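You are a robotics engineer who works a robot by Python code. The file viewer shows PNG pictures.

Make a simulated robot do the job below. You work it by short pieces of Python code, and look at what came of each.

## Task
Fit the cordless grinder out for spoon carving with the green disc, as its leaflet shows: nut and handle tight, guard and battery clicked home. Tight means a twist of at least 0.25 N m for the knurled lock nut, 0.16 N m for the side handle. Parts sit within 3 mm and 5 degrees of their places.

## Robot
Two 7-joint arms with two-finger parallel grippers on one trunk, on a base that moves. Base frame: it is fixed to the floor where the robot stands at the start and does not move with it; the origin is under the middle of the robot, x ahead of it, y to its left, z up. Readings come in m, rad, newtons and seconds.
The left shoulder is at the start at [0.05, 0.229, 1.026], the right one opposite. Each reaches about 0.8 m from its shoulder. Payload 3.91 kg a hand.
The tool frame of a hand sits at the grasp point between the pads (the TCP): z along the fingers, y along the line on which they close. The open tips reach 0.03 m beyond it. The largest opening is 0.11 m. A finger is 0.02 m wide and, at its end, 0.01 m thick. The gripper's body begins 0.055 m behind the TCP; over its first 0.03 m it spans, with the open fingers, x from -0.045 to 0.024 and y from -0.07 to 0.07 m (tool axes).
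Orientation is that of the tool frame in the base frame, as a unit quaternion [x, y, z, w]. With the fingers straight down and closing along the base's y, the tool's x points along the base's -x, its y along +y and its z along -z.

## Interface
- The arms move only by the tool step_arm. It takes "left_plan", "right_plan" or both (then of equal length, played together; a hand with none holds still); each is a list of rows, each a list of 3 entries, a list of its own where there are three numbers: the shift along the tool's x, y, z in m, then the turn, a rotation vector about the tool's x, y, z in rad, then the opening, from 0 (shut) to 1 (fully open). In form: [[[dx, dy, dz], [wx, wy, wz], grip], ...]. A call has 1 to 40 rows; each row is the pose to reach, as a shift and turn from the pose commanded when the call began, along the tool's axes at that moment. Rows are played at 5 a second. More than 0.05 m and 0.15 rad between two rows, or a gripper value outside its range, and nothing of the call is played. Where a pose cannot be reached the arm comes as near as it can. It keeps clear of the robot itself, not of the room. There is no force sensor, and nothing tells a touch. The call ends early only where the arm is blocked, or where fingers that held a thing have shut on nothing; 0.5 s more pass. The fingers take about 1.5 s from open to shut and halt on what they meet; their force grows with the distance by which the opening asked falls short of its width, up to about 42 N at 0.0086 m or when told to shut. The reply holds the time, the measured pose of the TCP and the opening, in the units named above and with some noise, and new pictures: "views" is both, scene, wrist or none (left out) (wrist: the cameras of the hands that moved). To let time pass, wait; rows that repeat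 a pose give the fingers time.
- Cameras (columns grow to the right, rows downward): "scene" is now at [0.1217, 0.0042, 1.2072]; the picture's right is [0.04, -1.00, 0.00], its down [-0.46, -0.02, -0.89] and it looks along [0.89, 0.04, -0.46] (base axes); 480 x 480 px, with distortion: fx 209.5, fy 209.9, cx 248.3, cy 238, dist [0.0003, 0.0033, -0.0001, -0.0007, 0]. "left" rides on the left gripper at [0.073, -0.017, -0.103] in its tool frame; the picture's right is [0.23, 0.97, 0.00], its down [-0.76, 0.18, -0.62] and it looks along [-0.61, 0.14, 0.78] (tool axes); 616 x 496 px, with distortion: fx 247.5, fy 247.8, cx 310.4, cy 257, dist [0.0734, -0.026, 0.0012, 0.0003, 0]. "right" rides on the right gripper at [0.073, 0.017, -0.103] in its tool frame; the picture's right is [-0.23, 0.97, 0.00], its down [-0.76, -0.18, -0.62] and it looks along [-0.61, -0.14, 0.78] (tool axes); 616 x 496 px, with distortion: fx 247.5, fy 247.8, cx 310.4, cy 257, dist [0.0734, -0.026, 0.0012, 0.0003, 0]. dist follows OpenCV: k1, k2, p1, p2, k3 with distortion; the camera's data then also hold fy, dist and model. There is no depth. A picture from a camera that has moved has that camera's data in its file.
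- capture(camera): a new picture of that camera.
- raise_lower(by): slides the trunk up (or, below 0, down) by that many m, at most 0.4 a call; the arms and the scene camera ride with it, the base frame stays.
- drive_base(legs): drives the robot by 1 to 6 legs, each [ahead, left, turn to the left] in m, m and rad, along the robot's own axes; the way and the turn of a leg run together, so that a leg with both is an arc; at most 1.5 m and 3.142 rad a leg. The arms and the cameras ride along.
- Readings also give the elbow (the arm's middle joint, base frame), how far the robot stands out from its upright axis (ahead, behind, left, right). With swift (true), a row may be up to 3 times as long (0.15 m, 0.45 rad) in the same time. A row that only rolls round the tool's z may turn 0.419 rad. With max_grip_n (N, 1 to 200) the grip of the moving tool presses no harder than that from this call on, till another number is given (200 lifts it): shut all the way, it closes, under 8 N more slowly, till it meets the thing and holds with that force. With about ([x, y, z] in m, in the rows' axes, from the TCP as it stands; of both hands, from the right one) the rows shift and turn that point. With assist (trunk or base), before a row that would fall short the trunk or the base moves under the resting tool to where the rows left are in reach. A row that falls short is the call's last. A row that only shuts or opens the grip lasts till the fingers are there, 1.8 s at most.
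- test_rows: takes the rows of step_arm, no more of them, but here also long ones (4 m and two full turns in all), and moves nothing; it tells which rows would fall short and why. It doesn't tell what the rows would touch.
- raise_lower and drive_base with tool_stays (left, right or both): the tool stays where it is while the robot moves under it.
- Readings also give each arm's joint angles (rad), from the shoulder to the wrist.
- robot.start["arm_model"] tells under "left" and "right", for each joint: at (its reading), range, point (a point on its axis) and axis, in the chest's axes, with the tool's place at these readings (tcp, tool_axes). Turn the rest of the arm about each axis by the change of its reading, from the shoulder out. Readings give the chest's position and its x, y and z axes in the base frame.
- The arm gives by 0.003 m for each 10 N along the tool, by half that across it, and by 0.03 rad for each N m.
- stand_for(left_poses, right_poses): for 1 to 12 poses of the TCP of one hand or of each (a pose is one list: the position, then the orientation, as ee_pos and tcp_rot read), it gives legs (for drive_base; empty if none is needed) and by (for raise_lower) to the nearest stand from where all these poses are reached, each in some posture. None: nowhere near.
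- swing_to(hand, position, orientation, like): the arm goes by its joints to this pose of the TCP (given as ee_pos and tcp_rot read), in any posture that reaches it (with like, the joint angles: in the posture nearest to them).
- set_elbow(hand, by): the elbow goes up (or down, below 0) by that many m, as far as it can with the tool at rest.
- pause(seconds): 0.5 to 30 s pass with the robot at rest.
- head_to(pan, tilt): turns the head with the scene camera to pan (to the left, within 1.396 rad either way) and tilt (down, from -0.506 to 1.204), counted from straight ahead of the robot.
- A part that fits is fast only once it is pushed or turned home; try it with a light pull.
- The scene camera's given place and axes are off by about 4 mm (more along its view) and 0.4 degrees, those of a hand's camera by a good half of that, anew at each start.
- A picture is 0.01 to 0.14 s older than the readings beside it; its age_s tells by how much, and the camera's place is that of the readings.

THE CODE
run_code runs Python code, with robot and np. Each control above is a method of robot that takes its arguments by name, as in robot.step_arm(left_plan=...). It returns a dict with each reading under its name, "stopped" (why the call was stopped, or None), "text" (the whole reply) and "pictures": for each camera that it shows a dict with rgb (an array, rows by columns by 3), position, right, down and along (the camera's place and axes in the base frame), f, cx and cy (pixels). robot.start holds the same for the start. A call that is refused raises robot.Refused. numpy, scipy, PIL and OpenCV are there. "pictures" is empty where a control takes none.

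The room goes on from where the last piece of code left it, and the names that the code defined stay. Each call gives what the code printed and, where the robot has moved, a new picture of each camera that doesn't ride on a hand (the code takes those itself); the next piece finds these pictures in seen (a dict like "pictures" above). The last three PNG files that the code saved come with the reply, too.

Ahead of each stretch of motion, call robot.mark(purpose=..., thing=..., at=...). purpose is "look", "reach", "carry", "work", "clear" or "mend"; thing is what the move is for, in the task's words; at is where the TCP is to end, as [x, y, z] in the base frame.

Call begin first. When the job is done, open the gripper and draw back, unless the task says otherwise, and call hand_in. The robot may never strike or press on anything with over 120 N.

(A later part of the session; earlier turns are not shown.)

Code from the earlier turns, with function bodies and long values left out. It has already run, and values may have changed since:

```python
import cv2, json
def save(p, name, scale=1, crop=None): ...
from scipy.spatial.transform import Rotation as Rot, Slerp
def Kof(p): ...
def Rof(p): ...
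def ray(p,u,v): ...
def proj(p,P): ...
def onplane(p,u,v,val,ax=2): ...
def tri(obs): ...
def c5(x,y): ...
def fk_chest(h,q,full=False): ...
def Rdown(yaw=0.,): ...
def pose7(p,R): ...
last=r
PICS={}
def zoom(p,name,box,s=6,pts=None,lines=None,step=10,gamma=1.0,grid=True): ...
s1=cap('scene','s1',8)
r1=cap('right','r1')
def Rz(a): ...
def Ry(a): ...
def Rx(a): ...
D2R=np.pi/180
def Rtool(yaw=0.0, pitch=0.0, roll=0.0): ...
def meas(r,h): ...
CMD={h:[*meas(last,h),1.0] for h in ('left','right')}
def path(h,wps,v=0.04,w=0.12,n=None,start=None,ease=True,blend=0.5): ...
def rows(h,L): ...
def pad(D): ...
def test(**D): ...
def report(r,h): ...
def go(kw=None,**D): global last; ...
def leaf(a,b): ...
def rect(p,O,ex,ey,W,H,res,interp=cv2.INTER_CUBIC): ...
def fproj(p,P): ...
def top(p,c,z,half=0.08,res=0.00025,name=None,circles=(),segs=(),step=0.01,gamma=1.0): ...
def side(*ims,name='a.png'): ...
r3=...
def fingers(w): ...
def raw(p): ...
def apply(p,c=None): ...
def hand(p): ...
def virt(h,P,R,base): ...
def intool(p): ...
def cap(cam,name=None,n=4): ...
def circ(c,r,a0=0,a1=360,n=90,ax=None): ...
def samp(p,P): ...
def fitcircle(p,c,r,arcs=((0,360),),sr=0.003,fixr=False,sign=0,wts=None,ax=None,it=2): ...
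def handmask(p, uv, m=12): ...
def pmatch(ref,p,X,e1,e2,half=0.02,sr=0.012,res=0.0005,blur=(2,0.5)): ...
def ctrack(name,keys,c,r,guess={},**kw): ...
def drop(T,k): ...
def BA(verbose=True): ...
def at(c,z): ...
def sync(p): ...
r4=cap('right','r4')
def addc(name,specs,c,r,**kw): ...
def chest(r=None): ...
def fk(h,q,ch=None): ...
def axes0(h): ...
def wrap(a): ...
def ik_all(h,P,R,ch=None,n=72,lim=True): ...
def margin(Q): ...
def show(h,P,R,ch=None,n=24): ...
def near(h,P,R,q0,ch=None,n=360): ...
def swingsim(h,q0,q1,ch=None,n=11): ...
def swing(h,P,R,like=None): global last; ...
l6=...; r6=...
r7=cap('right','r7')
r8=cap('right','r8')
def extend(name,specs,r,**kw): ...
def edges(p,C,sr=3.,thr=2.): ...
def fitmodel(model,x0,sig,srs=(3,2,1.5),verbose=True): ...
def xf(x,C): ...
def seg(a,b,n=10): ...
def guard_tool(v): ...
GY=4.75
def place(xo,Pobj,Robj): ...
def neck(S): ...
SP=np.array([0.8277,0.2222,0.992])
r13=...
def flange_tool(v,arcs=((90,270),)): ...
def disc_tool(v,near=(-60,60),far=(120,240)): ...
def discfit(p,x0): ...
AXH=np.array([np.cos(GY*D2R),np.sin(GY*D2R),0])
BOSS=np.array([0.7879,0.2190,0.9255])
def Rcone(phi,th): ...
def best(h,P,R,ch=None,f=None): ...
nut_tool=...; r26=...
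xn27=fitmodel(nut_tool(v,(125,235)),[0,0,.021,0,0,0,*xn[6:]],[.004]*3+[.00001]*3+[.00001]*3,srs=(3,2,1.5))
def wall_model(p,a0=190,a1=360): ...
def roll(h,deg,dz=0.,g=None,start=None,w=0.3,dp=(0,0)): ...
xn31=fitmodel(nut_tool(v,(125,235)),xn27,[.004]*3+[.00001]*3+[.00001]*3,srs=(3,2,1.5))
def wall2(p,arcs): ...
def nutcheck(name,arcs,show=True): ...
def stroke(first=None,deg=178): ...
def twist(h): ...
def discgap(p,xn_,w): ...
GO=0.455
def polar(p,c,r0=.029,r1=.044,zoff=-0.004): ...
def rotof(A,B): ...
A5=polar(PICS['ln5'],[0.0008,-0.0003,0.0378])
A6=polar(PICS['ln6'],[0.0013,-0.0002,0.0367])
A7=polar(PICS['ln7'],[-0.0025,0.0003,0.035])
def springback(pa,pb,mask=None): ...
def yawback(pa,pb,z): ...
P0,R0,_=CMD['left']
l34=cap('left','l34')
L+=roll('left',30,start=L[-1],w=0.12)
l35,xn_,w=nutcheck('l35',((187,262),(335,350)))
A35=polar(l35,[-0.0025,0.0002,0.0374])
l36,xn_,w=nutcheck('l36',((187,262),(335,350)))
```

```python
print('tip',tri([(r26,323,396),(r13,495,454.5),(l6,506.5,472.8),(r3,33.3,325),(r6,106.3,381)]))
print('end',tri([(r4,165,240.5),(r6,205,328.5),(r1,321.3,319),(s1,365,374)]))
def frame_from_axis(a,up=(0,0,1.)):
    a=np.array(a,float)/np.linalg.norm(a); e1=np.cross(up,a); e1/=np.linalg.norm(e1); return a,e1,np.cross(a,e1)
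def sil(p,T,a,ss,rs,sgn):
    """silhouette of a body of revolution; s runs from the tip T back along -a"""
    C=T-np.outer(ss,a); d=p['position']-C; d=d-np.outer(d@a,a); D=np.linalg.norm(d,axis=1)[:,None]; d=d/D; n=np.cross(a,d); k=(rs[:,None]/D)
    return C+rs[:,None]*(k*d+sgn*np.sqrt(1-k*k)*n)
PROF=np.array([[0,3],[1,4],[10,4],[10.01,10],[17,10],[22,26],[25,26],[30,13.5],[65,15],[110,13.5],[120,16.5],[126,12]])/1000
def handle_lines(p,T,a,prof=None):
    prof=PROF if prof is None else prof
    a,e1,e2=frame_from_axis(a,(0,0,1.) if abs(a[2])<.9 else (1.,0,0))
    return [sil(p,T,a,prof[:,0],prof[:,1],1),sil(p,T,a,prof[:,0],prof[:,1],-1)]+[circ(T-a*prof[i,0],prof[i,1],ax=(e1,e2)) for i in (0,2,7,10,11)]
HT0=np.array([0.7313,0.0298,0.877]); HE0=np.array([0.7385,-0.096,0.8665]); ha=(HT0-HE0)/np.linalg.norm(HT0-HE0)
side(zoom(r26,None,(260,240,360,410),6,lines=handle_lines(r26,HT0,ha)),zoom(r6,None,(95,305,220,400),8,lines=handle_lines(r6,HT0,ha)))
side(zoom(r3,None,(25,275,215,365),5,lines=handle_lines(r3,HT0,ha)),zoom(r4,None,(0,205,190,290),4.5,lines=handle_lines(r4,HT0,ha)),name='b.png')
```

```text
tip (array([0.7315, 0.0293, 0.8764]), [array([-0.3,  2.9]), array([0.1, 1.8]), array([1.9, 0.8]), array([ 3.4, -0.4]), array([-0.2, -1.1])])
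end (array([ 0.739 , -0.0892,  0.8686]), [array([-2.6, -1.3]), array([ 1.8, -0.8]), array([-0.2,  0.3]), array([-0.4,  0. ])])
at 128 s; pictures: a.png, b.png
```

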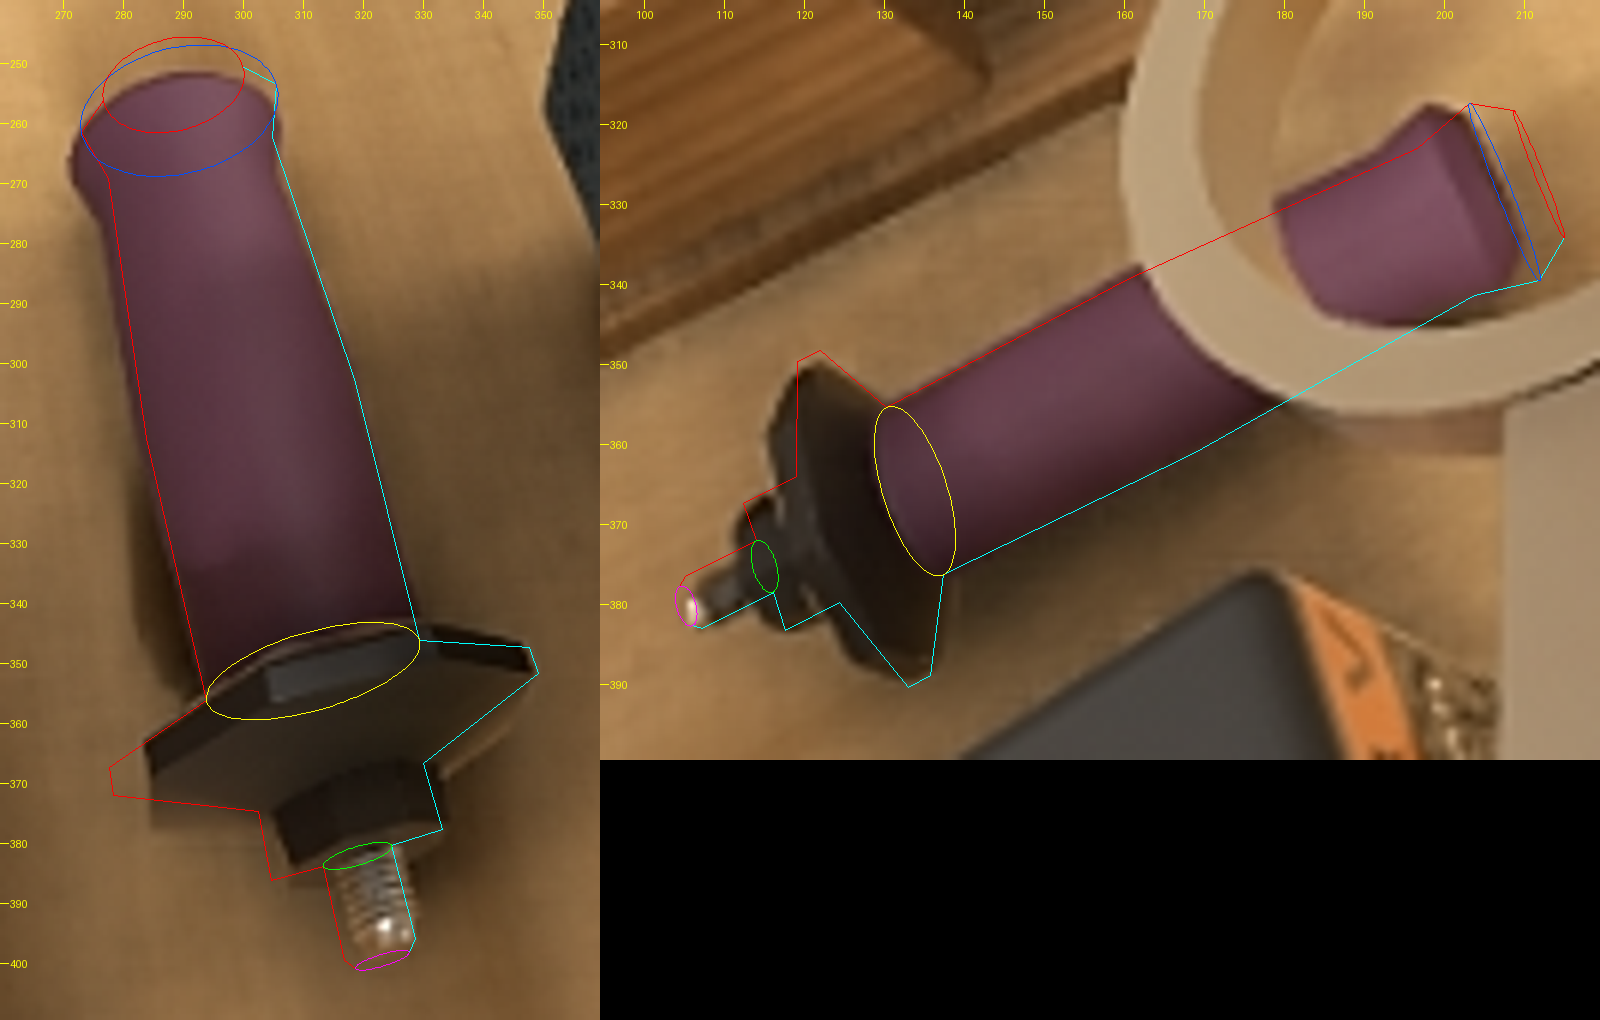

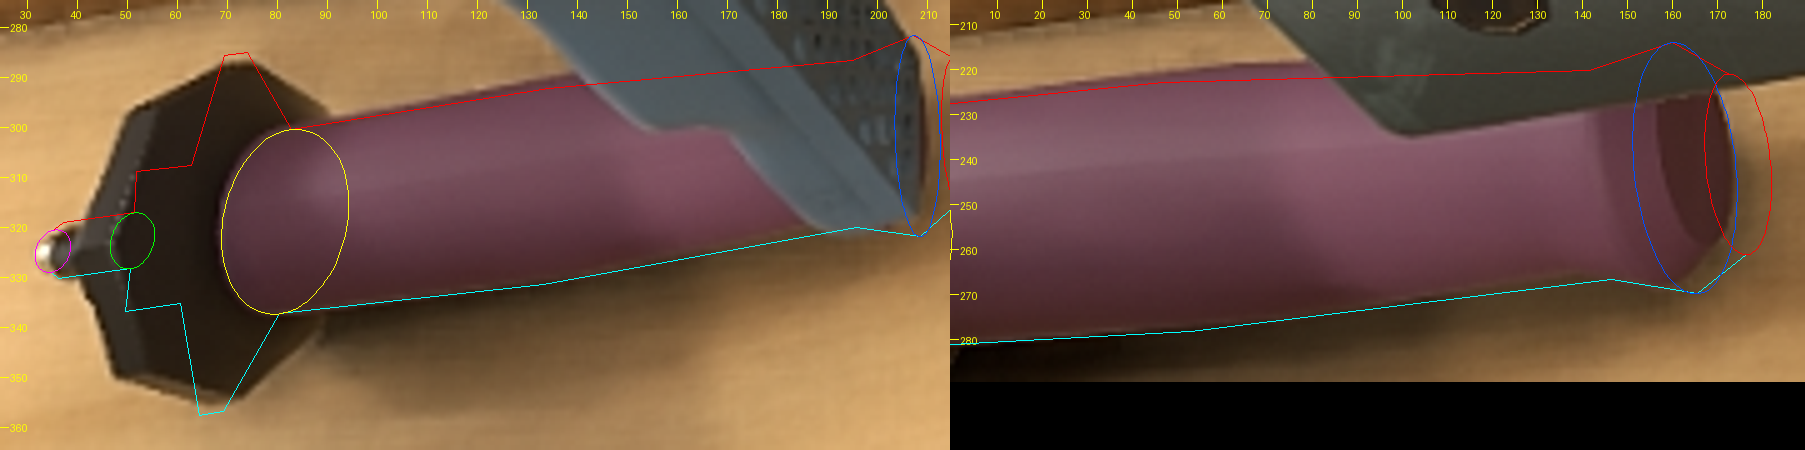

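```python
PROF=np.array([[0,3],[1,3.8],[9,3.8],[9.01,10],[16,10],[20,24.5],[23,24.5],[28,13.7],[55,15.3],[75,15.5],[104,14],[114,17],[119,12]])/1000
HT0=np.array([0.7312,0.0290,0.8765]); HE0=np.array([0.739,-0.0895,0.8680]); ha=(HT0-HE0)/np.linalg.norm(HT0-HE0)
def hgrip(T,a,s=0.045,up=0.010,pitch=12):
    yaw=np.degrees(np.arctan2(a[1],a[0])); el=np.degrees(np.arcsin(a[2])); R=Rtool(yaw,pitch+el,180)
    return T-a*s-R[:,2]*up,R
Hp=hgrip(HT0,ha); Hi=hgrip(BOSS,AXH); print(Hp[0],Hi[0])
show('right',*Hi)
W3=(np.array([0.755,0.335,0.975]),Rtool(-55,45,-30)); show('left',*W3)
def Rend(c): return Rtool(GY,90,180+c)     # c: camera's angle from straight up, clockwise
Pe=BOSS-0.092*AXH
P0,R0,_=CMD['left']
LL=[(P0+[0,0,.04],R0,.5),(*W3,1),(*W3,1),(*W3,1),(np.array([0.70,0.31,0.95]),Rtool(-30,75,30),.6),(Pe+[0,0.06,0],Rend(-90),.6),(Pe,Rend(-90),.5),(Pe,Rend(-115),.3)]
LR=[(*Hp,.5),(*Hp,.3),(np.array([0.7,0.08,0.96]),Rtool(50,12,180),.3),(*Hi,.3)]
test(left=LL,right=LR)
test(left=LL+[(Pe,Rend(c),.3) for c in (-60,0,60,90,115)])
v=virt('left',*W3,l6); print(v['position'])
zoom(v,'a.png',(0,170,616,496),2,lines=handle_lines(v,BOSS,AXH)+[circ(at(SP,.98),.05)])
```

```text
[ 0.7343 -0.0186  0.8829] [0.741  0.2151 0.9353]
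[ 2.04 -0.17 -2.41  1.59  1.94 -0.71 -1.68] m 0.15 elbow [0.63 0.01 1.33] err 0.0003
[ 1.9  -0.04 -2.24  1.59  1.71 -0.9  -1.61] m 0.32 elbow [ 0.65 -0.03  1.3 ] err 0.0003
[ 1.75  0.06 -2.05  1.59  1.53 -1.09 -1.6 ] m 0.46 elbow [ 0.67 -0.06  1.25] err 0.0003
[ 1.58  0.13 -1.85  1.59  1.36 -1.27 -1.63] m 0.53 elbow [ 0.67 -0.08  1.2 ] err 0.0003
[ 1.4   0.16 -1.64  1.59  1.19 -1.46 -1.68] m 0.55 elbow [ 0.67 -0.09  1.15] err 0.0002
[ 1.21  0.15 -1.42  1.59  1.01 -1.62 -1.77] m 0.38 elbow [ 0.65 -0.08  1.1 ] err 0.0002
[ 1.03  0.11 -1.21  1.59  0.81 -1.77 -1.89] m 0.23 elbow [ 0.63 -0.07  1.05] err 0.0002
[ 0.87  0.02 -1.01  1.59  0.59 -1.9  -2.04] m 0.11 elbow [ 0.6  -0.05  1.01] err 0.0002
[ 0.72 -0.09 -0.83  1.59  0.35 -1.98 -2.22] m 0.03 elbow [ 0.57 -0.02  0.98] err 0.0002
[ 2.04 -0.17 -2.41  1.59 -1.2   0.71  1.46] m 0.15 elbow [0.63 0.01 1.33] err 0.0002
[ 1.9  -0.04 -2.24  1.59 -1.43  0.9   1.53] m 0.32 elbow [ 0.65 -0.03  1.3 ] err 0.0002
[ 1.75  0.06 -2.05  1.59 -1.61  1.09  1.54] m 0.46 elbow [ 0.67 -0.06  1.25] err 0.0002
[ 1.58  0.13 -1.85  1.59 -1.79  1.27  1.51] m 0.53 elbow [ 0.67 -0.08  1.2 ] err 0.0002
[ 1.4   0.16 -1.64  1.59 -1.95  1.46  1.46] m 0.55 elbow [ 0.67 -0.09  1.15] err 0.0002
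[ 1.21  0.15 -1.42  1.59 -2.13  1.62  1.37] m 0.38 elbow [ 0.65 -0.08  1.1 ] err 0.0002
[ 1.03  0.11 -1.21  1.59 -2.33  1.77  1.25] m 0.23 elbow [ 0.63 -0.07  1.05] err 0.0002
[ 0.87  0.02 -1.01  1.59 -2.55  1.9   1.1 ] m 0.11 elbow [ 0.6  -0.05  1.01] err 0.0002
[ 0.72 -0.09 -0.83  1.59 -2.8   1.98  0.92] m 0.03 elbow [ 0.57 -0.02  0.98] err 0.0002
[ 0.37 -0.13  0.23  1.96  0.57 -1.95 -0.4 ] m 0.06 elbow [0.46 0.35 0.93] err 0.0001
[ 0.34  0.08  0.08  1.96  0.77 -1.81 -0.22] m 0.20 elbow [0.45 0.41 0.92] err 0.0001
[ 0.34  0.29 -0.07  1.96  0.93 -1.64 -0.07] m 0.36 elbow [0.44 0.47 0.93] err 0.0001
[ 0.38  0.5  -0.24  1.96  1.07 -1.46  0.05] m 0.55 elbow [0.43 0.53 0.96] err 0.0001
[ 0.46  0.71 -0.44  1.96  1.19 -1.26  0.15] m 0.55 elbow [0.43 0.58 1.  ] err 0.0001
[ 0.63  0.89 -0.71  1.96  1.3  -1.05  0.22] m 0.55 elbow [0.44 0.62 1.05] err 0.0001
[ 0.92  1.02 -1.1   1.96  1.4  -0.83  0.28] m 0.55 elbow [0.45 0.64 1.11] err 0.0001
[ 1.34  1.07 -1.61  1.96  1.52 -0.61  0.32] m 0.55 elbow [0.47 0.65 1.17] err 0.0001
[ 1.74  1.01 -2.11  1.96  1.67 -0.39  0.31] m 0.46 elbow [0.48 0.64 1.23] err 0.0001
[ 2.01  0.86 -2.48  1.96  2.01 -0.18  0.1 ] m 0.09 elbow [0.5  0.62 1.28] err 0.0002
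[ 0.37 -0.13  0.23  1.96 -2.57  1.95  2.74] m 0.06 elbow [0.46 0.35 0.93] err 0.0002
[ 0.34  0.08  0.08  1.96 -2.38  1.81  2.92] m 0.08 elbow [0.45 0.41 0.92] err 0.0002
[ 0.46  0.71 -0.44  1.96 -1.95  1.26 -3.  ] m 0.01 elbow [0.43 0.58 1.  ] err 0.0001
[ 0.63  0.89 -0.71  1.96 -1.84  1.05 -2.92] m 0.08 elbow [0.44 0.62 1.05] err 0.0001
[ 0.92  1.02 -1.1   1.96 -1.74  0.83 -2.86] m 0.14 elbow [0.45 0.64 1.11] err 0.0000
[ 1.34  1.07 -1.61  1.96 -1.62  0.61 -2.82] m 0.18 elbow [0.47 0.65 1.17] err 0.0001
[ 1.74  1.01 -2.11  1.96 -1.47  0.39 -2.83] m 0.17 elbow [0.48 0.64 1.23] err 0.0001
[-1.13  2.28  0.66  1.96  2.01 -0.18  0.1 ] m 0.02 elbow [0.5  0.62 1.28] err 0.0002
[-0.98  2.46  0.41  1.96 -2.44 -0.11 -1.6 ] m 0.10 elbow [0.52 0.58 1.33] err 0.0001
[-0.98  2.46  0.41  1.96  0.7   0.11  1.54] m 0.10 elbow [0.52 0.58 1.33] err 0.0002
TEST 8 left hand would fall short: row 5, 6, 7, 8 (row 5: joint 5, 7 at its end (1 is at the shoulder); short by 0.012 m and 0.192 rad; another posture of the arm reaches the last pose; with assist the robot looks for a place from which the rows are in reach)
TEST 13 left hand would fall short: row 5, 6, 7, 8, 9, 10, 11, 12, 13 (row 5: joint 5, 7 at its end (1 is at the shoulder); short by 0.012 m and 0.192 rad; another posture of the arm reaches the last pose; with assist the robot looks for a place from which the rows are in reach)
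[0.6503 0.3968 1.0104]
at 128 s; pictures: scene, a.png
```

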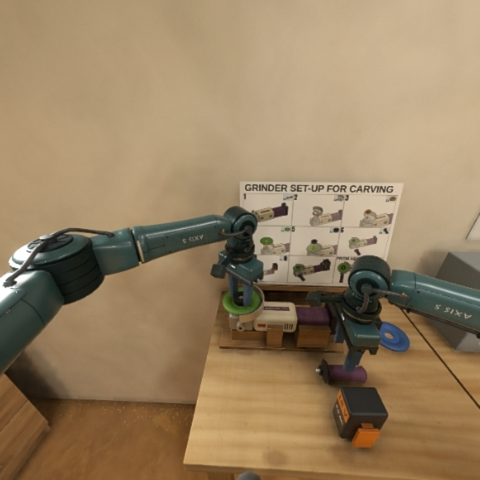

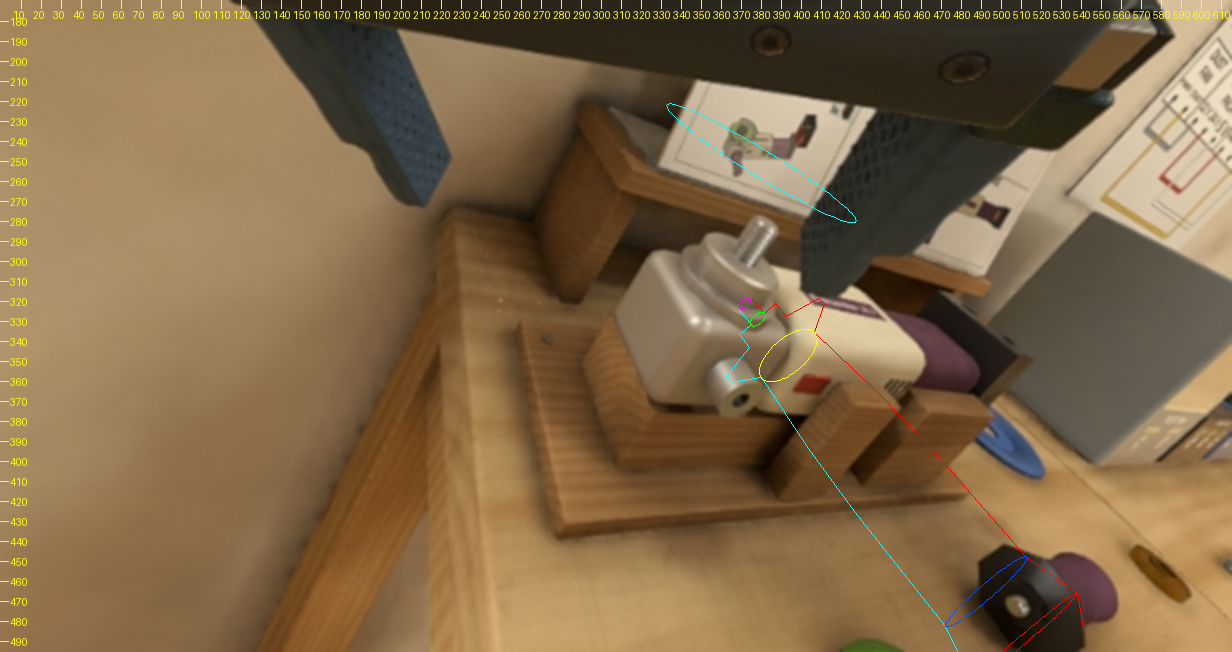

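```python
qn=np.array(last['left_joint angles'])
Pe=BOSS-0.092*AXH
qe=near('left',Pe,Rend(-90),[0.3,.38,-1.33,1.96,-1.2,-1.35,0]); print(qe)
for yaw,pit,Pw in ((-35,80,[0.765,0.32,0.945]),(-40,70,[0.765,0.32,0.945]),(-35,65,[0.765,0.32,0.945]),(-45,85,[0.765,0.32,0.945])):
    W4=(np.array(Pw),Rtool(yaw,pit,90)); print(yaw,pit); 
    for q in ik_all('left',*W4,n=18):
        if q[1]<1.5 and q[1]>0.5 and q[4]<0: print('   ',np.round(q,2),np.round(fk('left',q)[2][3],2))
    LL=[(P0+[0,0,.04],R0,.5),(np.array([0.78,0.32,1.03]),Rtool(-45,35,45),.8),(*W4,1),(Pe+[0,0.06,0],Rend(-90),.6),(Pe,Rend(-90),.5),(Pe,Rend(-115),.3)]
    test(left=LL+[(Pe,Rend(c),.3) for c in (-60,0,60,90,115)])
```

```text
[ 0.3019  0.3763 -1.3217  1.9281 -1.1725 -1.3515 -0.0623]
-35 80
    [ 0.63  1.01 -1.23  1.97 -0.89 -0.27  0.32] [0.42 0.64 1.06]
    [ 1.17  1.02 -1.9   1.97 -1.09 -0.53  0.73] [0.47 0.64 1.13]
    [ 1.57  0.85 -2.43  1.97 -1.08 -0.79  0.96] [0.52 0.62 1.19]
    [ 0.03  0.6  -0.38  1.97 -2.12  0.37  1.13] [0.34 0.55 0.95]
    [ 0.23  0.85 -0.71  1.97 -2.83  0.16  2.05] [0.37 0.61 1.  ]
TEST 11 left hand would fall short: row 2, 3, 4, 5, 6, 7, 8, 9, 10, 11 (row 2: joint 7 at its end (1 is at the shoulder); short by 0.082 m and 0.82 rad; another posture of the arm reaches the last pose; with assist the robot looks for a place from which the rows are in reach)
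-40 70
    [ 1.29  1.04 -1.92  1.99 -0.74 -0.3   0.46] [0.47 0.65 1.15]
    [ 1.7   0.87 -2.45  1.99 -1.   -0.53  0.93] [0.52 0.62 1.22]
    [ 0.11  0.62 -0.36  1.99 -2.12  0.64  1.18] [0.36 0.56 0.95]
    [ 0.31  0.87 -0.69  1.99 -2.24  0.39  1.52] [0.39 0.61 1.01]
TEST 11 left hand would fall short: row 2, 3, 4, 5, 6, 7, 8, 9, 10, 11 (row 2: joint 7 at its end (1 is at the shoulder); short by 0.082 m and 0.82 rad; another posture of the arm reaches the last pose; with assist the robot looks for a place from which the rows are in reach)
-35 65
    [ 1.32  1.03 -1.91  2.05 -0.27 -0.4   0.06] [0.47 0.65 1.16]
    [ 1.73  0.86 -2.44  2.05 -0.64 -0.54  0.66] [0.52 0.62 1.22]
    [ 0.13  0.6  -0.38  2.05 -2.37  0.74  1.43] [0.36 0.55 0.95]
    [ 0.33  0.86 -0.71  2.05 -2.5   0.54  1.81] [0.39 0.61 1.01]
TEST 11 left hand would fall short: row 2, 3, 4, 5, 6, 7, 8, 9, 10, 11 (row 2: joint 7 at its end (1 is at the shoulder); short by 0.082 m and 0.82 rad; another posture of the arm reaches the last pose; with assist the robot looks for a place from which the rows are in reach)
-45 85
    [ 0.64  1.01 -1.24  1.85 -2.21 -0.23  1.62] [0.42 0.64 1.07]
    [ 1.16  1.01 -1.9   1.85 -1.72 -0.5   1.31] [0.47 0.64 1.13]
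    [ 1.55  0.86 -2.43  1.85 -1.5  -0.78  1.29] [0.52 0.62 1.19]
    [ 0.07  0.62 -0.37  1.85 -1.36  0.44  0.4 ] [0.35 0.55 0.95]
    [ 0.26  0.86 -0.71  1.85 -0.71  0.19 -0.06] [0.38 0.61 1.  ]
TEST 11 left hand would fall short: row 2, 3, 4, 5, 6, 7, 8, 9, 10, 11 (row 2: joint 7 at its end (1 is at the shoulder); short by 0.082 m and 0.82 rad; another posture of the arm reaches the last pose; with assist the robot looks for a place from which the rows are in reach)
at 128 s; pictures: scene
```

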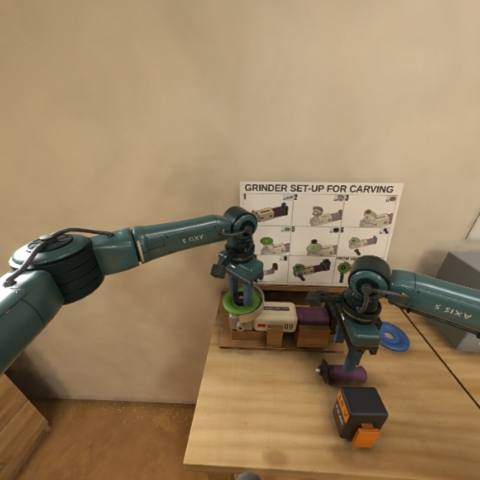

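```python
def jpath(h,qs,g0,g1,n=12):
    qs=np.array(qs); t=np.linspace(0,1,len(qs)); out=[]
    for s in np.linspace(0,1,n+1)[1:]:
        P,R,_=fk(h,[np.interp(s,t,qs[:,k]) for k in range(7)]); out.append((P,Rot.from_matrix(R).as_matrix(),g0+(g1-g0)*s))
    return out
W4=(np.array([0.765,0.315,0.945]),Rtool(-42,82,105))
qa=near('left',P0+[-0.005,0.005,.04],R0,qn); qw=near('left',*W4,[1.0,1.0,-1.7,1.87,-1.5,-.42,.8]); print(qa,qw)
J=jpath('left',[qa,qw],.5,.9)
for P,R,g in J: print(np.round(P,3),np.round(R[:,2],2),'cam',np.round(P+R@[.1,-.017,-.105],3))
LL=[(P0+[-0.005,0.005,.04],R0,.5)]+J
test(left=LL+[(Pe+[0,0.06,0],Rend(-90),.6),(Pe,Rend(-90),.5),(Pe,Rend(-115),.3)]+[(Pe,Rend(c),.3) for c in (-60,0,60,90,115)])
v=virt('left',*W4,l6); print(v['position'])
zoom(v,'a.png',(0,170,616,496),2,lines=handle_lines(v,BOSS,AXH)+[circ(at(SP,.98),.05)])
```

```text
[ 1.6483  0.2499 -1.5513  1.2546 -1.5114  1.6309 -2.8662] [ 1.0204  1.0315 -1.7044  1.9052 -1.4929 -0.3695  0.7835]
[0.826 0.228 1.032] [ 0.04 -0.13 -0.99] cam [0.721 0.258 1.13 ]
[0.83  0.226 1.008] [ 0.09 -0.25 -0.96] cam [0.721 0.235 1.104]
[0.832 0.225 0.988] [ 0.14 -0.36 -0.92] cam [0.727 0.216 1.089]
[0.831 0.226 0.97 ] [ 0.19 -0.46 -0.87] cam [0.74  0.204 1.083]
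[0.829 0.228 0.957] [ 0.25 -0.55 -0.8 ] cam [0.758 0.205 1.082]
[0.824 0.232 0.947] [ 0.31 -0.63 -0.71] cam [0.777 0.219 1.084]
[0.818 0.239 0.94 ] [ 0.38 -0.68 -0.63] cam [0.793 0.247 1.083]
[0.811 0.248 0.936] [ 0.45 -0.72 -0.53] cam [0.805 0.286 1.076]
[0.802 0.26  0.934] [ 0.52 -0.74 -0.43] cam [0.807 0.333 1.061]
[0.791 0.276 0.936] [ 0.59 -0.73 -0.33] cam [0.8   0.381 1.037]
[0.779 0.294 0.939] [ 0.67 -0.71 -0.23] cam [0.783 0.424 1.005]
[0.765 0.315 0.945] [ 0.74 -0.66 -0.14] cam [0.756 0.459 0.969]
TEST 21 left hand would fall short: row 10, 11, 12, 13, 14, 15, 16, 17, 18, 19, 20, 21 (row 10: joint 5, 7 at its end (1 is at the shoulder); short by 0.004 m and 1.344 rad; another posture of the arm reaches the last pose; with assist the robot looks for a place from which the rows are in reach)
[0.7382 0.4377 0.9614]
at 128 s; pictures: scene, a.png
```

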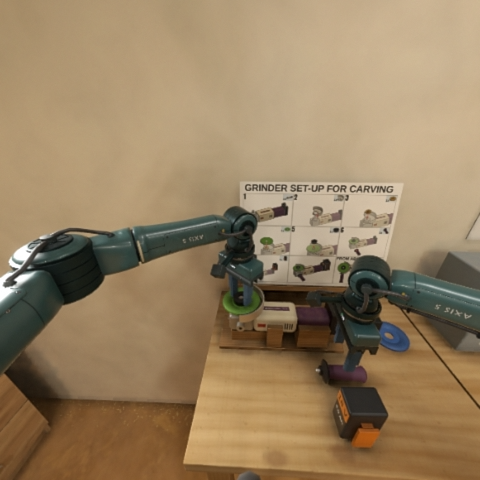

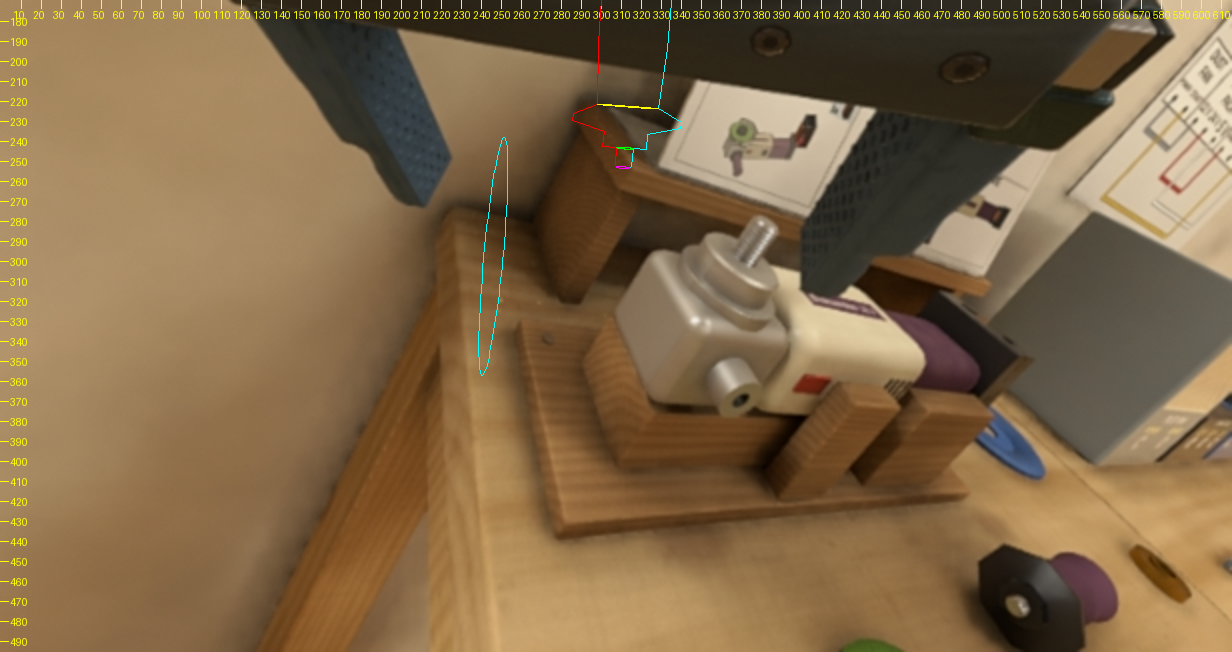

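```python
def swingsim2(h,q0,q1,n=11):
    for s in np.linspace(0,1,n):
        P,R,pts=fk(h,np.array(q0)*(1-s)+np.array(q1)*s); print('%.1f'%s,'tip',np.round(P+.03*R[:,2],3),'z',np.round(R[:,2],2),'cam',np.round(P+R@[.1,-.017,-.105],3),'wrist',np.round(pts[5],2))
W3=(np.array([0.755,0.345,0.985]),Rtool(-55,45,-30))
q3=near('left',*W3,[1.34,1.07,-1.61,1.96,-1.62,.61,-2.82])
Pb=(Pe+[0.01,0.10,0.02],Rend(-90)); qb=near('left',*Pb,[0.5,.7,-1.4,2.1,-1.1,-1.2,0]); print(q3,qb)
swingsim2('left',q3,qb)
```

```text
[ 1.3463  1.0959 -1.588   1.9668 -1.5715  0.6394 -2.8697] [ 0.4077  0.7212 -1.338   2.1174 -1.0325 -1.33    0.0694]
0.0 tip [0.767 0.328 0.964] z [ 0.41 -0.58 -0.71] cam [0.628 0.414 1.004] wrist [0.68 0.46 1.12]
0.1 tip [0.764 0.282 0.97 ] z [ 0.43 -0.71 -0.57] cam [0.616 0.353 1.008] wrist [0.67 0.44 1.09]
0.2 tip [0.761 0.247 0.98 ] z [ 0.46 -0.79 -0.41] cam [0.61  0.305 1.029] wrist [0.66 0.42 1.07]
0.3 tip [0.76  0.222 0.994] z [ 0.51 -0.82 -0.24] cam [0.614 0.276 1.058] wrist [0.65 0.4  1.05]
0.4 tip [0.761 0.209 1.006] z [ 0.58 -0.81 -0.09] cam [0.626 0.269 1.087] wrist [0.63 0.39 1.03]
0.5 tip [0.764 0.207 1.015] z [ 0.67 -0.74  0.04] cam [0.642 0.283 1.103] wrist [0.62 0.37 1.01]
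0.6 tip [0.767 0.216 1.017] z [ 0.77 -0.63  0.12] cam [0.656 0.312 1.101] wrist [0.6  0.35 0.99]
0.7 tip [0.768 0.233 1.012] z [ 0.86 -0.48  0.17] cam [0.663 0.347 1.078] wrist [0.58 0.34 0.98]
0.8 tip [0.765 0.257 0.997] z [ 0.94 -0.3   0.16] cam [0.655 0.378 1.036] wrist [0.56 0.32 0.96]
0.9 tip [0.755 0.285 0.975] z [ 0.99 -0.11  0.1 ] cam [0.631 0.398 0.983] wrist [0.54 0.31 0.95]
1.0 tip [0.736 0.314 0.946] z [ 1.    0.08 -0.  ] cam [0.593 0.402 0.929] wrist [0.52 0.3  0.95]
at 128 s; pictures: none, as the robot has not moved
```

```python
S0=(np.array([0.745,0.355,1.02]),Rtool(-45,55,-130))
W4=(np.array([0.735,0.335,0.95]),Rtool(-48,84,102))
qs0=near('left',*S0,[1.34,1.1,-1.61,2.0,-1.62,.4,-1.0]); qw=near('left',*W4,[1.1,1.1,-1.8,2.0,-1.6,-.5,1.0]); print(qs0,qw)
swingsim2('left',qs0,qw)
P0,R0,_=CMD['left']
LA=[(P0,R0,GO),(P0+[0,0,.012],R0,GO)]
LB=path('left',[(P0+[-0.005,0.01,.045],R0@Rz(-.1),.5),(np.array([0.785,0.30,1.055]),Rtool(-42,28,-65),.55),(*S0,.6)],start=LA[-1],v=0.03,w=0.14,blend=1)
test(left=LA+LB)
v=virt('left',*W4,l6); print(v['position'])
zoom(v,'a.png',(0,170,616,496),2,lines=handle_lines(v,BOSS,AXH)+[circ(at(SP,.98),.05)])
```

```text
[ 1.3585  1.2301 -1.603   2.1287 -1.8521  0.4549 -0.7564] [ 1.1999  1.1136 -1.9539  1.9237 -1.8847 -0.4878  1.2331]
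0.0 tip [0.762 0.338 1.003] z [ 0.58 -0.58 -0.57] cam [0.669 0.338 1.144] wrist [0.63 0.47 1.13]
0.1 tip [0.765 0.331 0.996] z [ 0.59 -0.61 -0.53] cam [0.686 0.347 1.145] wrist [0.64 0.47 1.11]
0.2 tip [0.767 0.325 0.99 ] z [ 0.59 -0.64 -0.49] cam [0.701 0.36  1.142] wrist [0.64 0.47 1.1 ]
0.3 tip [0.768 0.32  0.984] z [ 0.6  -0.67 -0.44] cam [0.716 0.377 1.134] wrist [0.64 0.47 1.08]
0.4 tip [0.768 0.316 0.978] z [ 0.61 -0.69 -0.39] cam [0.728 0.395 1.122] wrist [0.63 0.47 1.06]
0.5 tip [0.768 0.314 0.972] z [ 0.62 -0.71 -0.35] cam [0.738 0.413 1.105] wrist [0.63 0.47 1.05]
0.6 tip [0.767 0.312 0.967] z [ 0.63 -0.72 -0.3 ] cam [0.745 0.432 1.084] wrist [0.63 0.47 1.03]
0.7 tip [0.765 0.311 0.962] z [ 0.64 -0.73 -0.25] cam [0.748 0.448 1.058] wrist [0.62 0.47 1.02]
0.8 tip [0.762 0.311 0.956] z [ 0.65 -0.74 -0.2 ] cam [0.749 0.462 1.029] wrist [0.62 0.47 1.  ]
0.9 tip [0.759 0.311 0.952] z [ 0.66 -0.74 -0.15] cam [0.746 0.473 0.998] wrist [0.61 0.47 0.99]
1.0 tip [0.755 0.313 0.947] z [ 0.67 -0.74 -0.1 ] cam [0.741 0.48  0.965] wrist [0.61 0.48 0.97]
TEST 22 every row is in reach
[0.7206 0.4605 0.959 ]
at 128 s; pictures: scene, a.png
```

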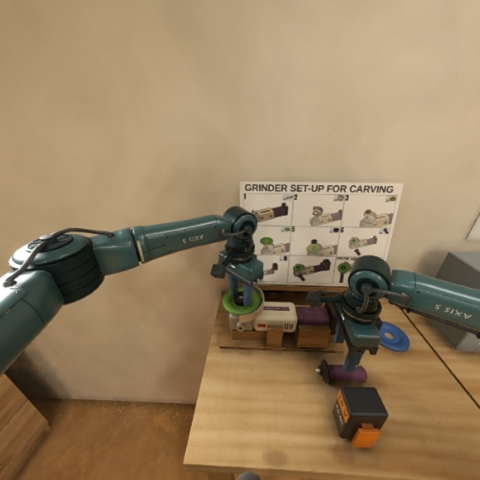

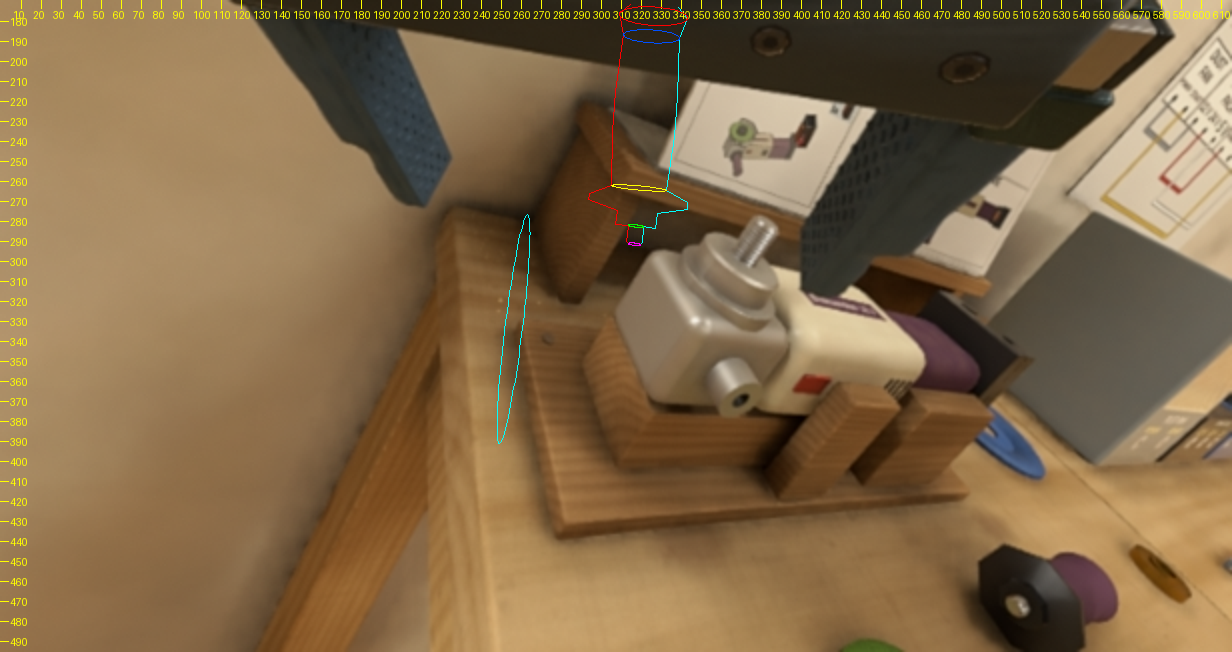

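```python
print(onplane(r26,398,344,.85),onplane(r3,165.5,406,.85),onplane(r4,89,383,.85))
side(zoom(r7,None,(222,360,330,482),7),zoom(r6,None,(92,368,215,490),7))
side(zoom(r26,None,(0,240,195,335),5),zoom(r13,None,(465,225,585,335),6),name='b.png')
side(zoom(r6,None,(85,225,160,305),9),zoom(r8,None,(450,232,570,342),6),name='c.png')
```

```text
[ 0.6594 -0.0001  0.85  ] [ 0.6705 -0.0641  0.85  ] [ 0.6711 -0.0655  0.85  ]
at 128 s; pictures: a.png, b.png, c.png
```

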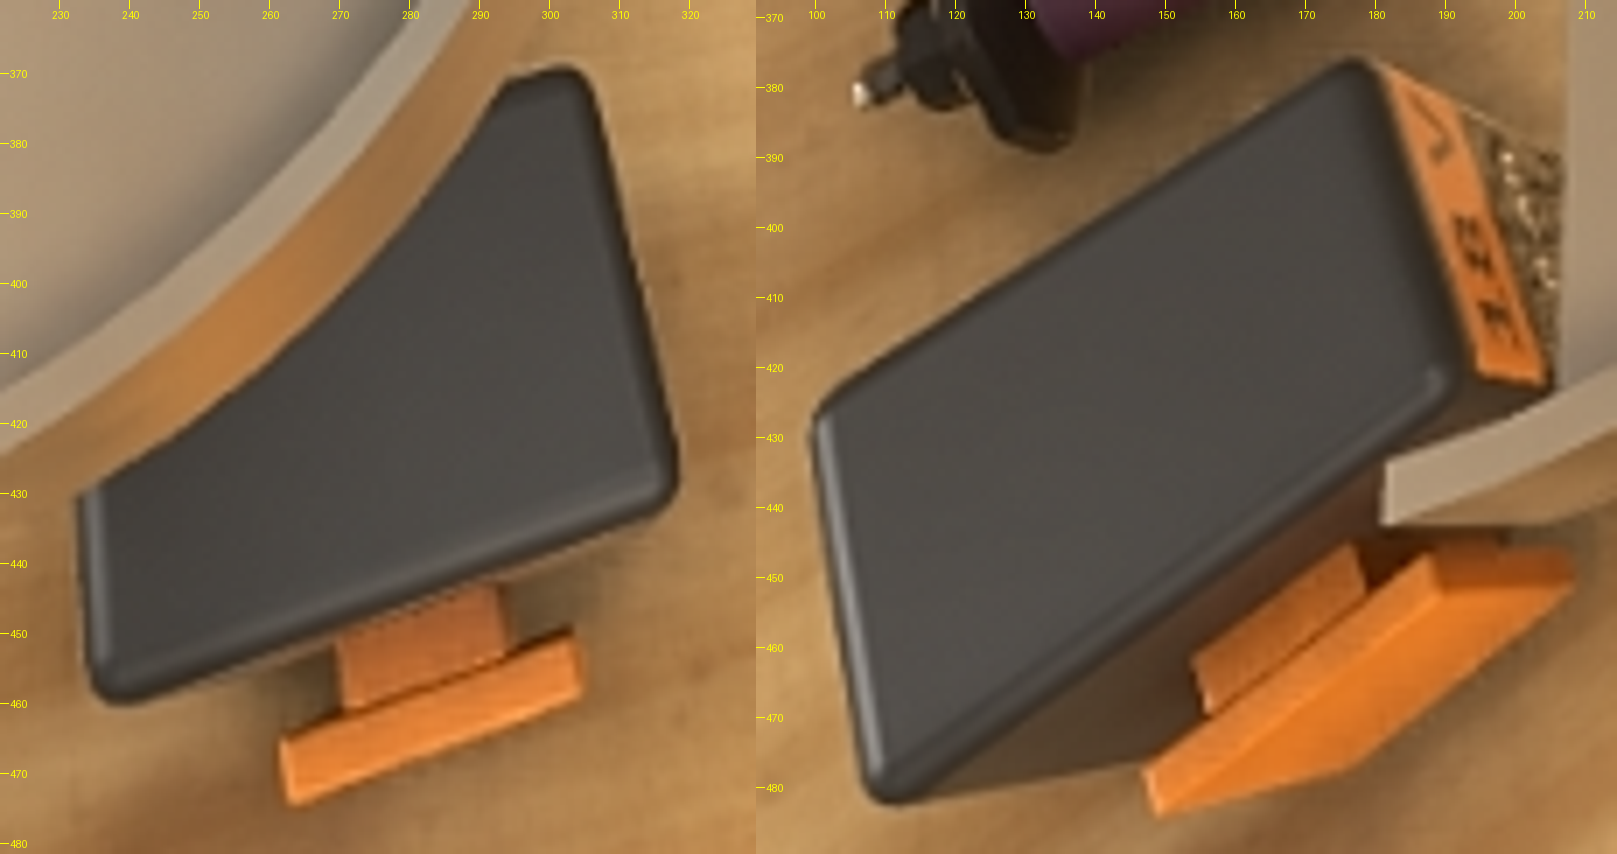

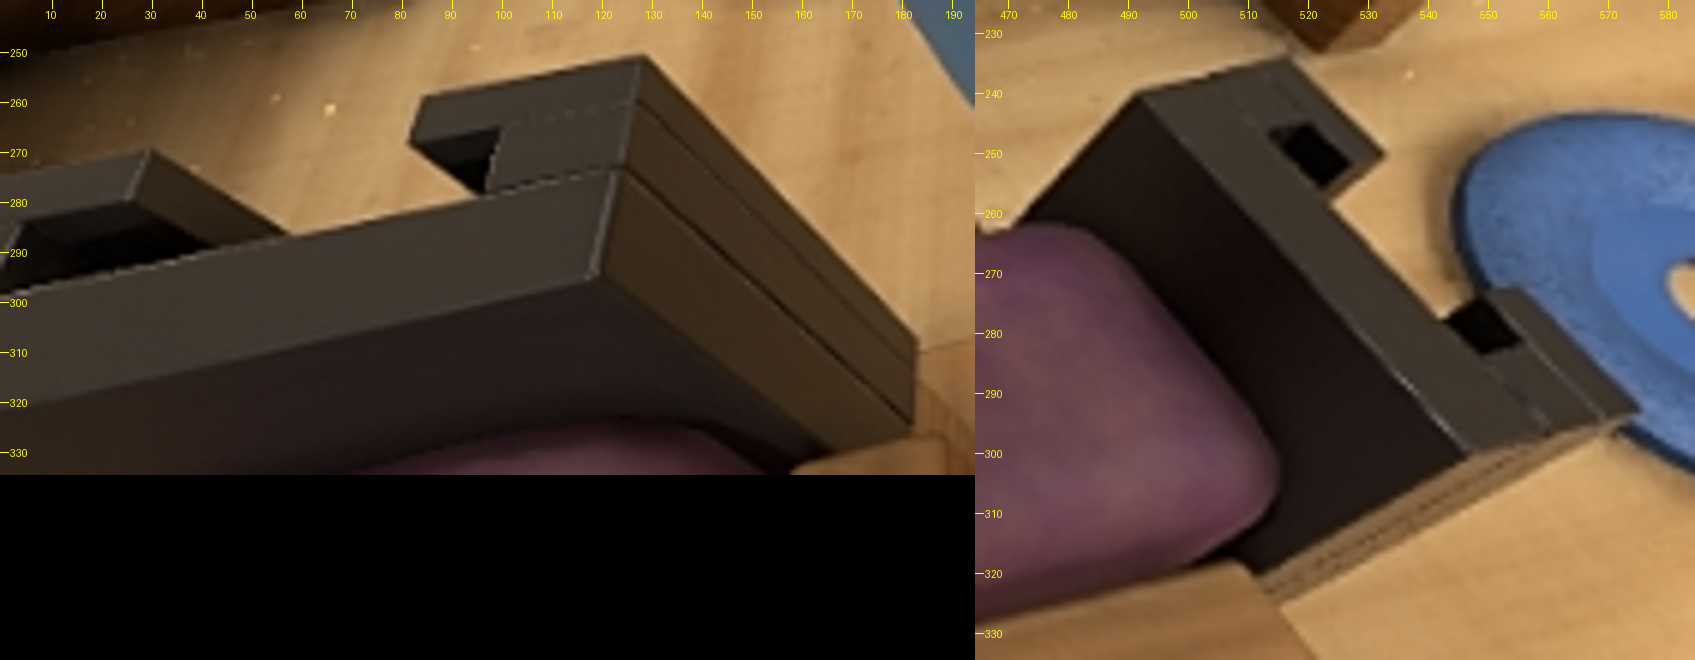

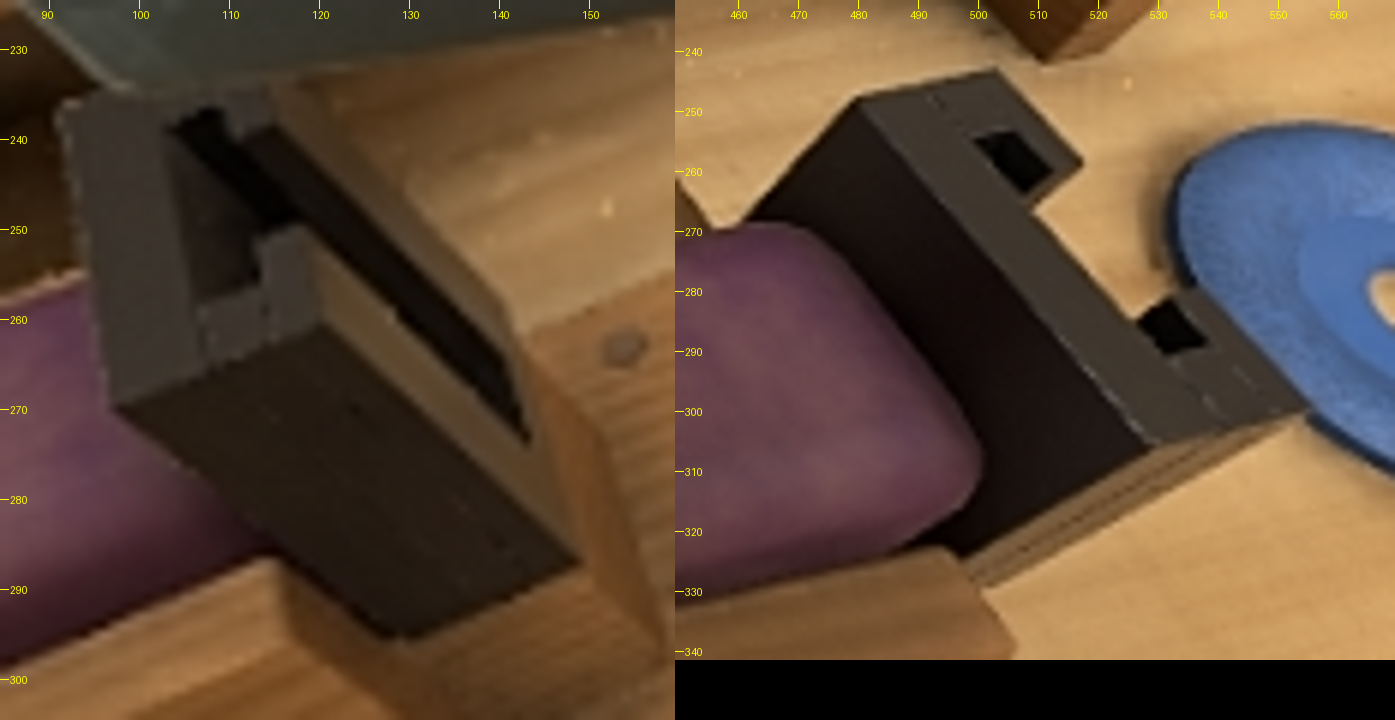

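```python
S0=(np.array([0.745,0.355,1.025]),Rtool(-45,52,-55))
P0,R0,_=CMD['left']
LA=[(P0,R0,GO),(P0+[0,0,.012],R0,GO)]
LB=path('left',[(P0+[-0.005,0.01,.045],R0@Rz(-.1),.5),(np.array([0.785,0.30,1.058]),Rtool(-42,26,-30),.55),(*S0,.62)],start=LA[-1],v=0.03,w=0.135,blend=1)
Pr,Rr,_=CMD['right']
LR=[(Pr,Rr,.5)]*2+path('right',[(Hp[0]-0.04*Hp[1][:,2],Hp[1],.45),(*Hp,.42)],n=len(LB),blend=0.5)
t=test(left=LA+LB,right=LR)
if 'every row' in t['text']:
    robot.mark(purpose="clear", thing="knurled lock nut", at=S0[0].tolist())
    go(left=LA[:1])
    l37=cap('left','l37'); print('spring-back mrad',yawback(l36,l37,.037))
    robot.mark(purpose="reach", thing="side handle", at=Hp[0].tolist())
    go(left=LA[1:]+LB,right=LR[1:])
    r38=cap('right','r38'); l38=cap('left','l38'); print(hand(r38)[0])
    zoom(r38,'a.png',(200,180,420,420),4,lines=handle_lines(r38,HT0,ha)); zoom(l38,'b.png',(0,170,616,496),2.5,step=20)
    swingsim2('left',last['left_joint angles'],qw)
```

```text
TEST 14 every row is in reach
left t 129.0 pos [0.8253 0.2243 1.0194] err mm [ 1.  -0.9 -0.2] rot err(base) mrad [ 3.2  3.1 -1. ] open 0.0498 
   q [ 1.587  0.22  -1.587  1.218 -1.553  1.569 -2.876] elbow [0.6266 0.4457 1.2102] chest [0.293  0.1454 1.2064] stopped None
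spring-back mrad (np.float64(25.5), 14, 36)
left t 132.1 pos [0.745  0.352  1.0262] err mm [ 0.  -3.   1.2] rot err(base) mrad [1.5 0.5 1.7] open 0.0689 
   q [ 1.21   1.204 -1.384  2.131 -1.838  0.604 -2.082] elbow [0.4242 0.6646 1.1627] chest [0.293  0.1453 1.2064] stopped None
right t 132.1 pos [ 0.7333 -0.0172  0.8826] err mm [-1.   1.4 -0.3] rot err(base) mrad [-3.   7.6  1.1] open 0.0461 
   q [ 1.098  0.941 -1.426  1.834 -1.714  1.199 -0.71 ] elbow [ 0.5544 -0.3037  1.1209] chest [0.293  0.1453 1.2064] stopped None
[ 0.7327 -0.0172  0.8816]
0.0 tip [0.762 0.335 1.007] z [ 0.56 -0.56 -0.61] cam [0.603 0.365 1.056] wrist [0.64 0.46 1.14]
0.1 tip [0.765 0.327 1.   ] z [ 0.57 -0.6  -0.57] cam [0.612 0.341 1.07 ] wrist [0.64 0.46 1.12]
0.2 tip [0.768 0.32  0.993] z [ 0.58 -0.63 -0.52] cam [0.628 0.329 1.088] wrist [0.64 0.46 1.11]
0.3 tip [0.77  0.315 0.986] z [ 0.59 -0.66 -0.47] cam [0.649 0.328 1.104] wrist [0.64 0.46 1.09]
0.4 tip [0.77  0.311 0.98 ] z [ 0.6  -0.68 -0.42] cam [0.672 0.34  1.114] wrist [0.64 0.46 1.07]
0.5 tip [0.77  0.308 0.973] z [ 0.61 -0.7  -0.37] cam [0.696 0.361 1.115] wrist [0.64 0.46 1.05]
0.6 tip [0.769 0.306 0.967] z [ 0.62 -0.72 -0.31] cam [0.717 0.389 1.105] wrist [0.63 0.46 1.04]
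0.7 tip [0.767 0.306 0.962] z [ 0.63 -0.73 -0.26] cam [0.733 0.418 1.083] wrist [0.63 0.47 1.02]
0.8 tip [0.764 0.307 0.956] z [ 0.64 -0.74 -0.21] cam [0.743 0.445 1.051] wrist [0.62 0.47 1.  ]
0.9 tip [0.76  0.309 0.951] z [ 0.66 -0.74 -0.16] cam [0.746 0.467 1.01 ] wrist [0.62 0.47 0.99]
1.0 tip [0.755 0.313 0.947] z [ 0.67 -0.74 -0.1 ] cam [0.741 0.48  0.965] wrist [0.61 0.48 0.97]
at 132 s; pictures: scene, a.png, b.png
```

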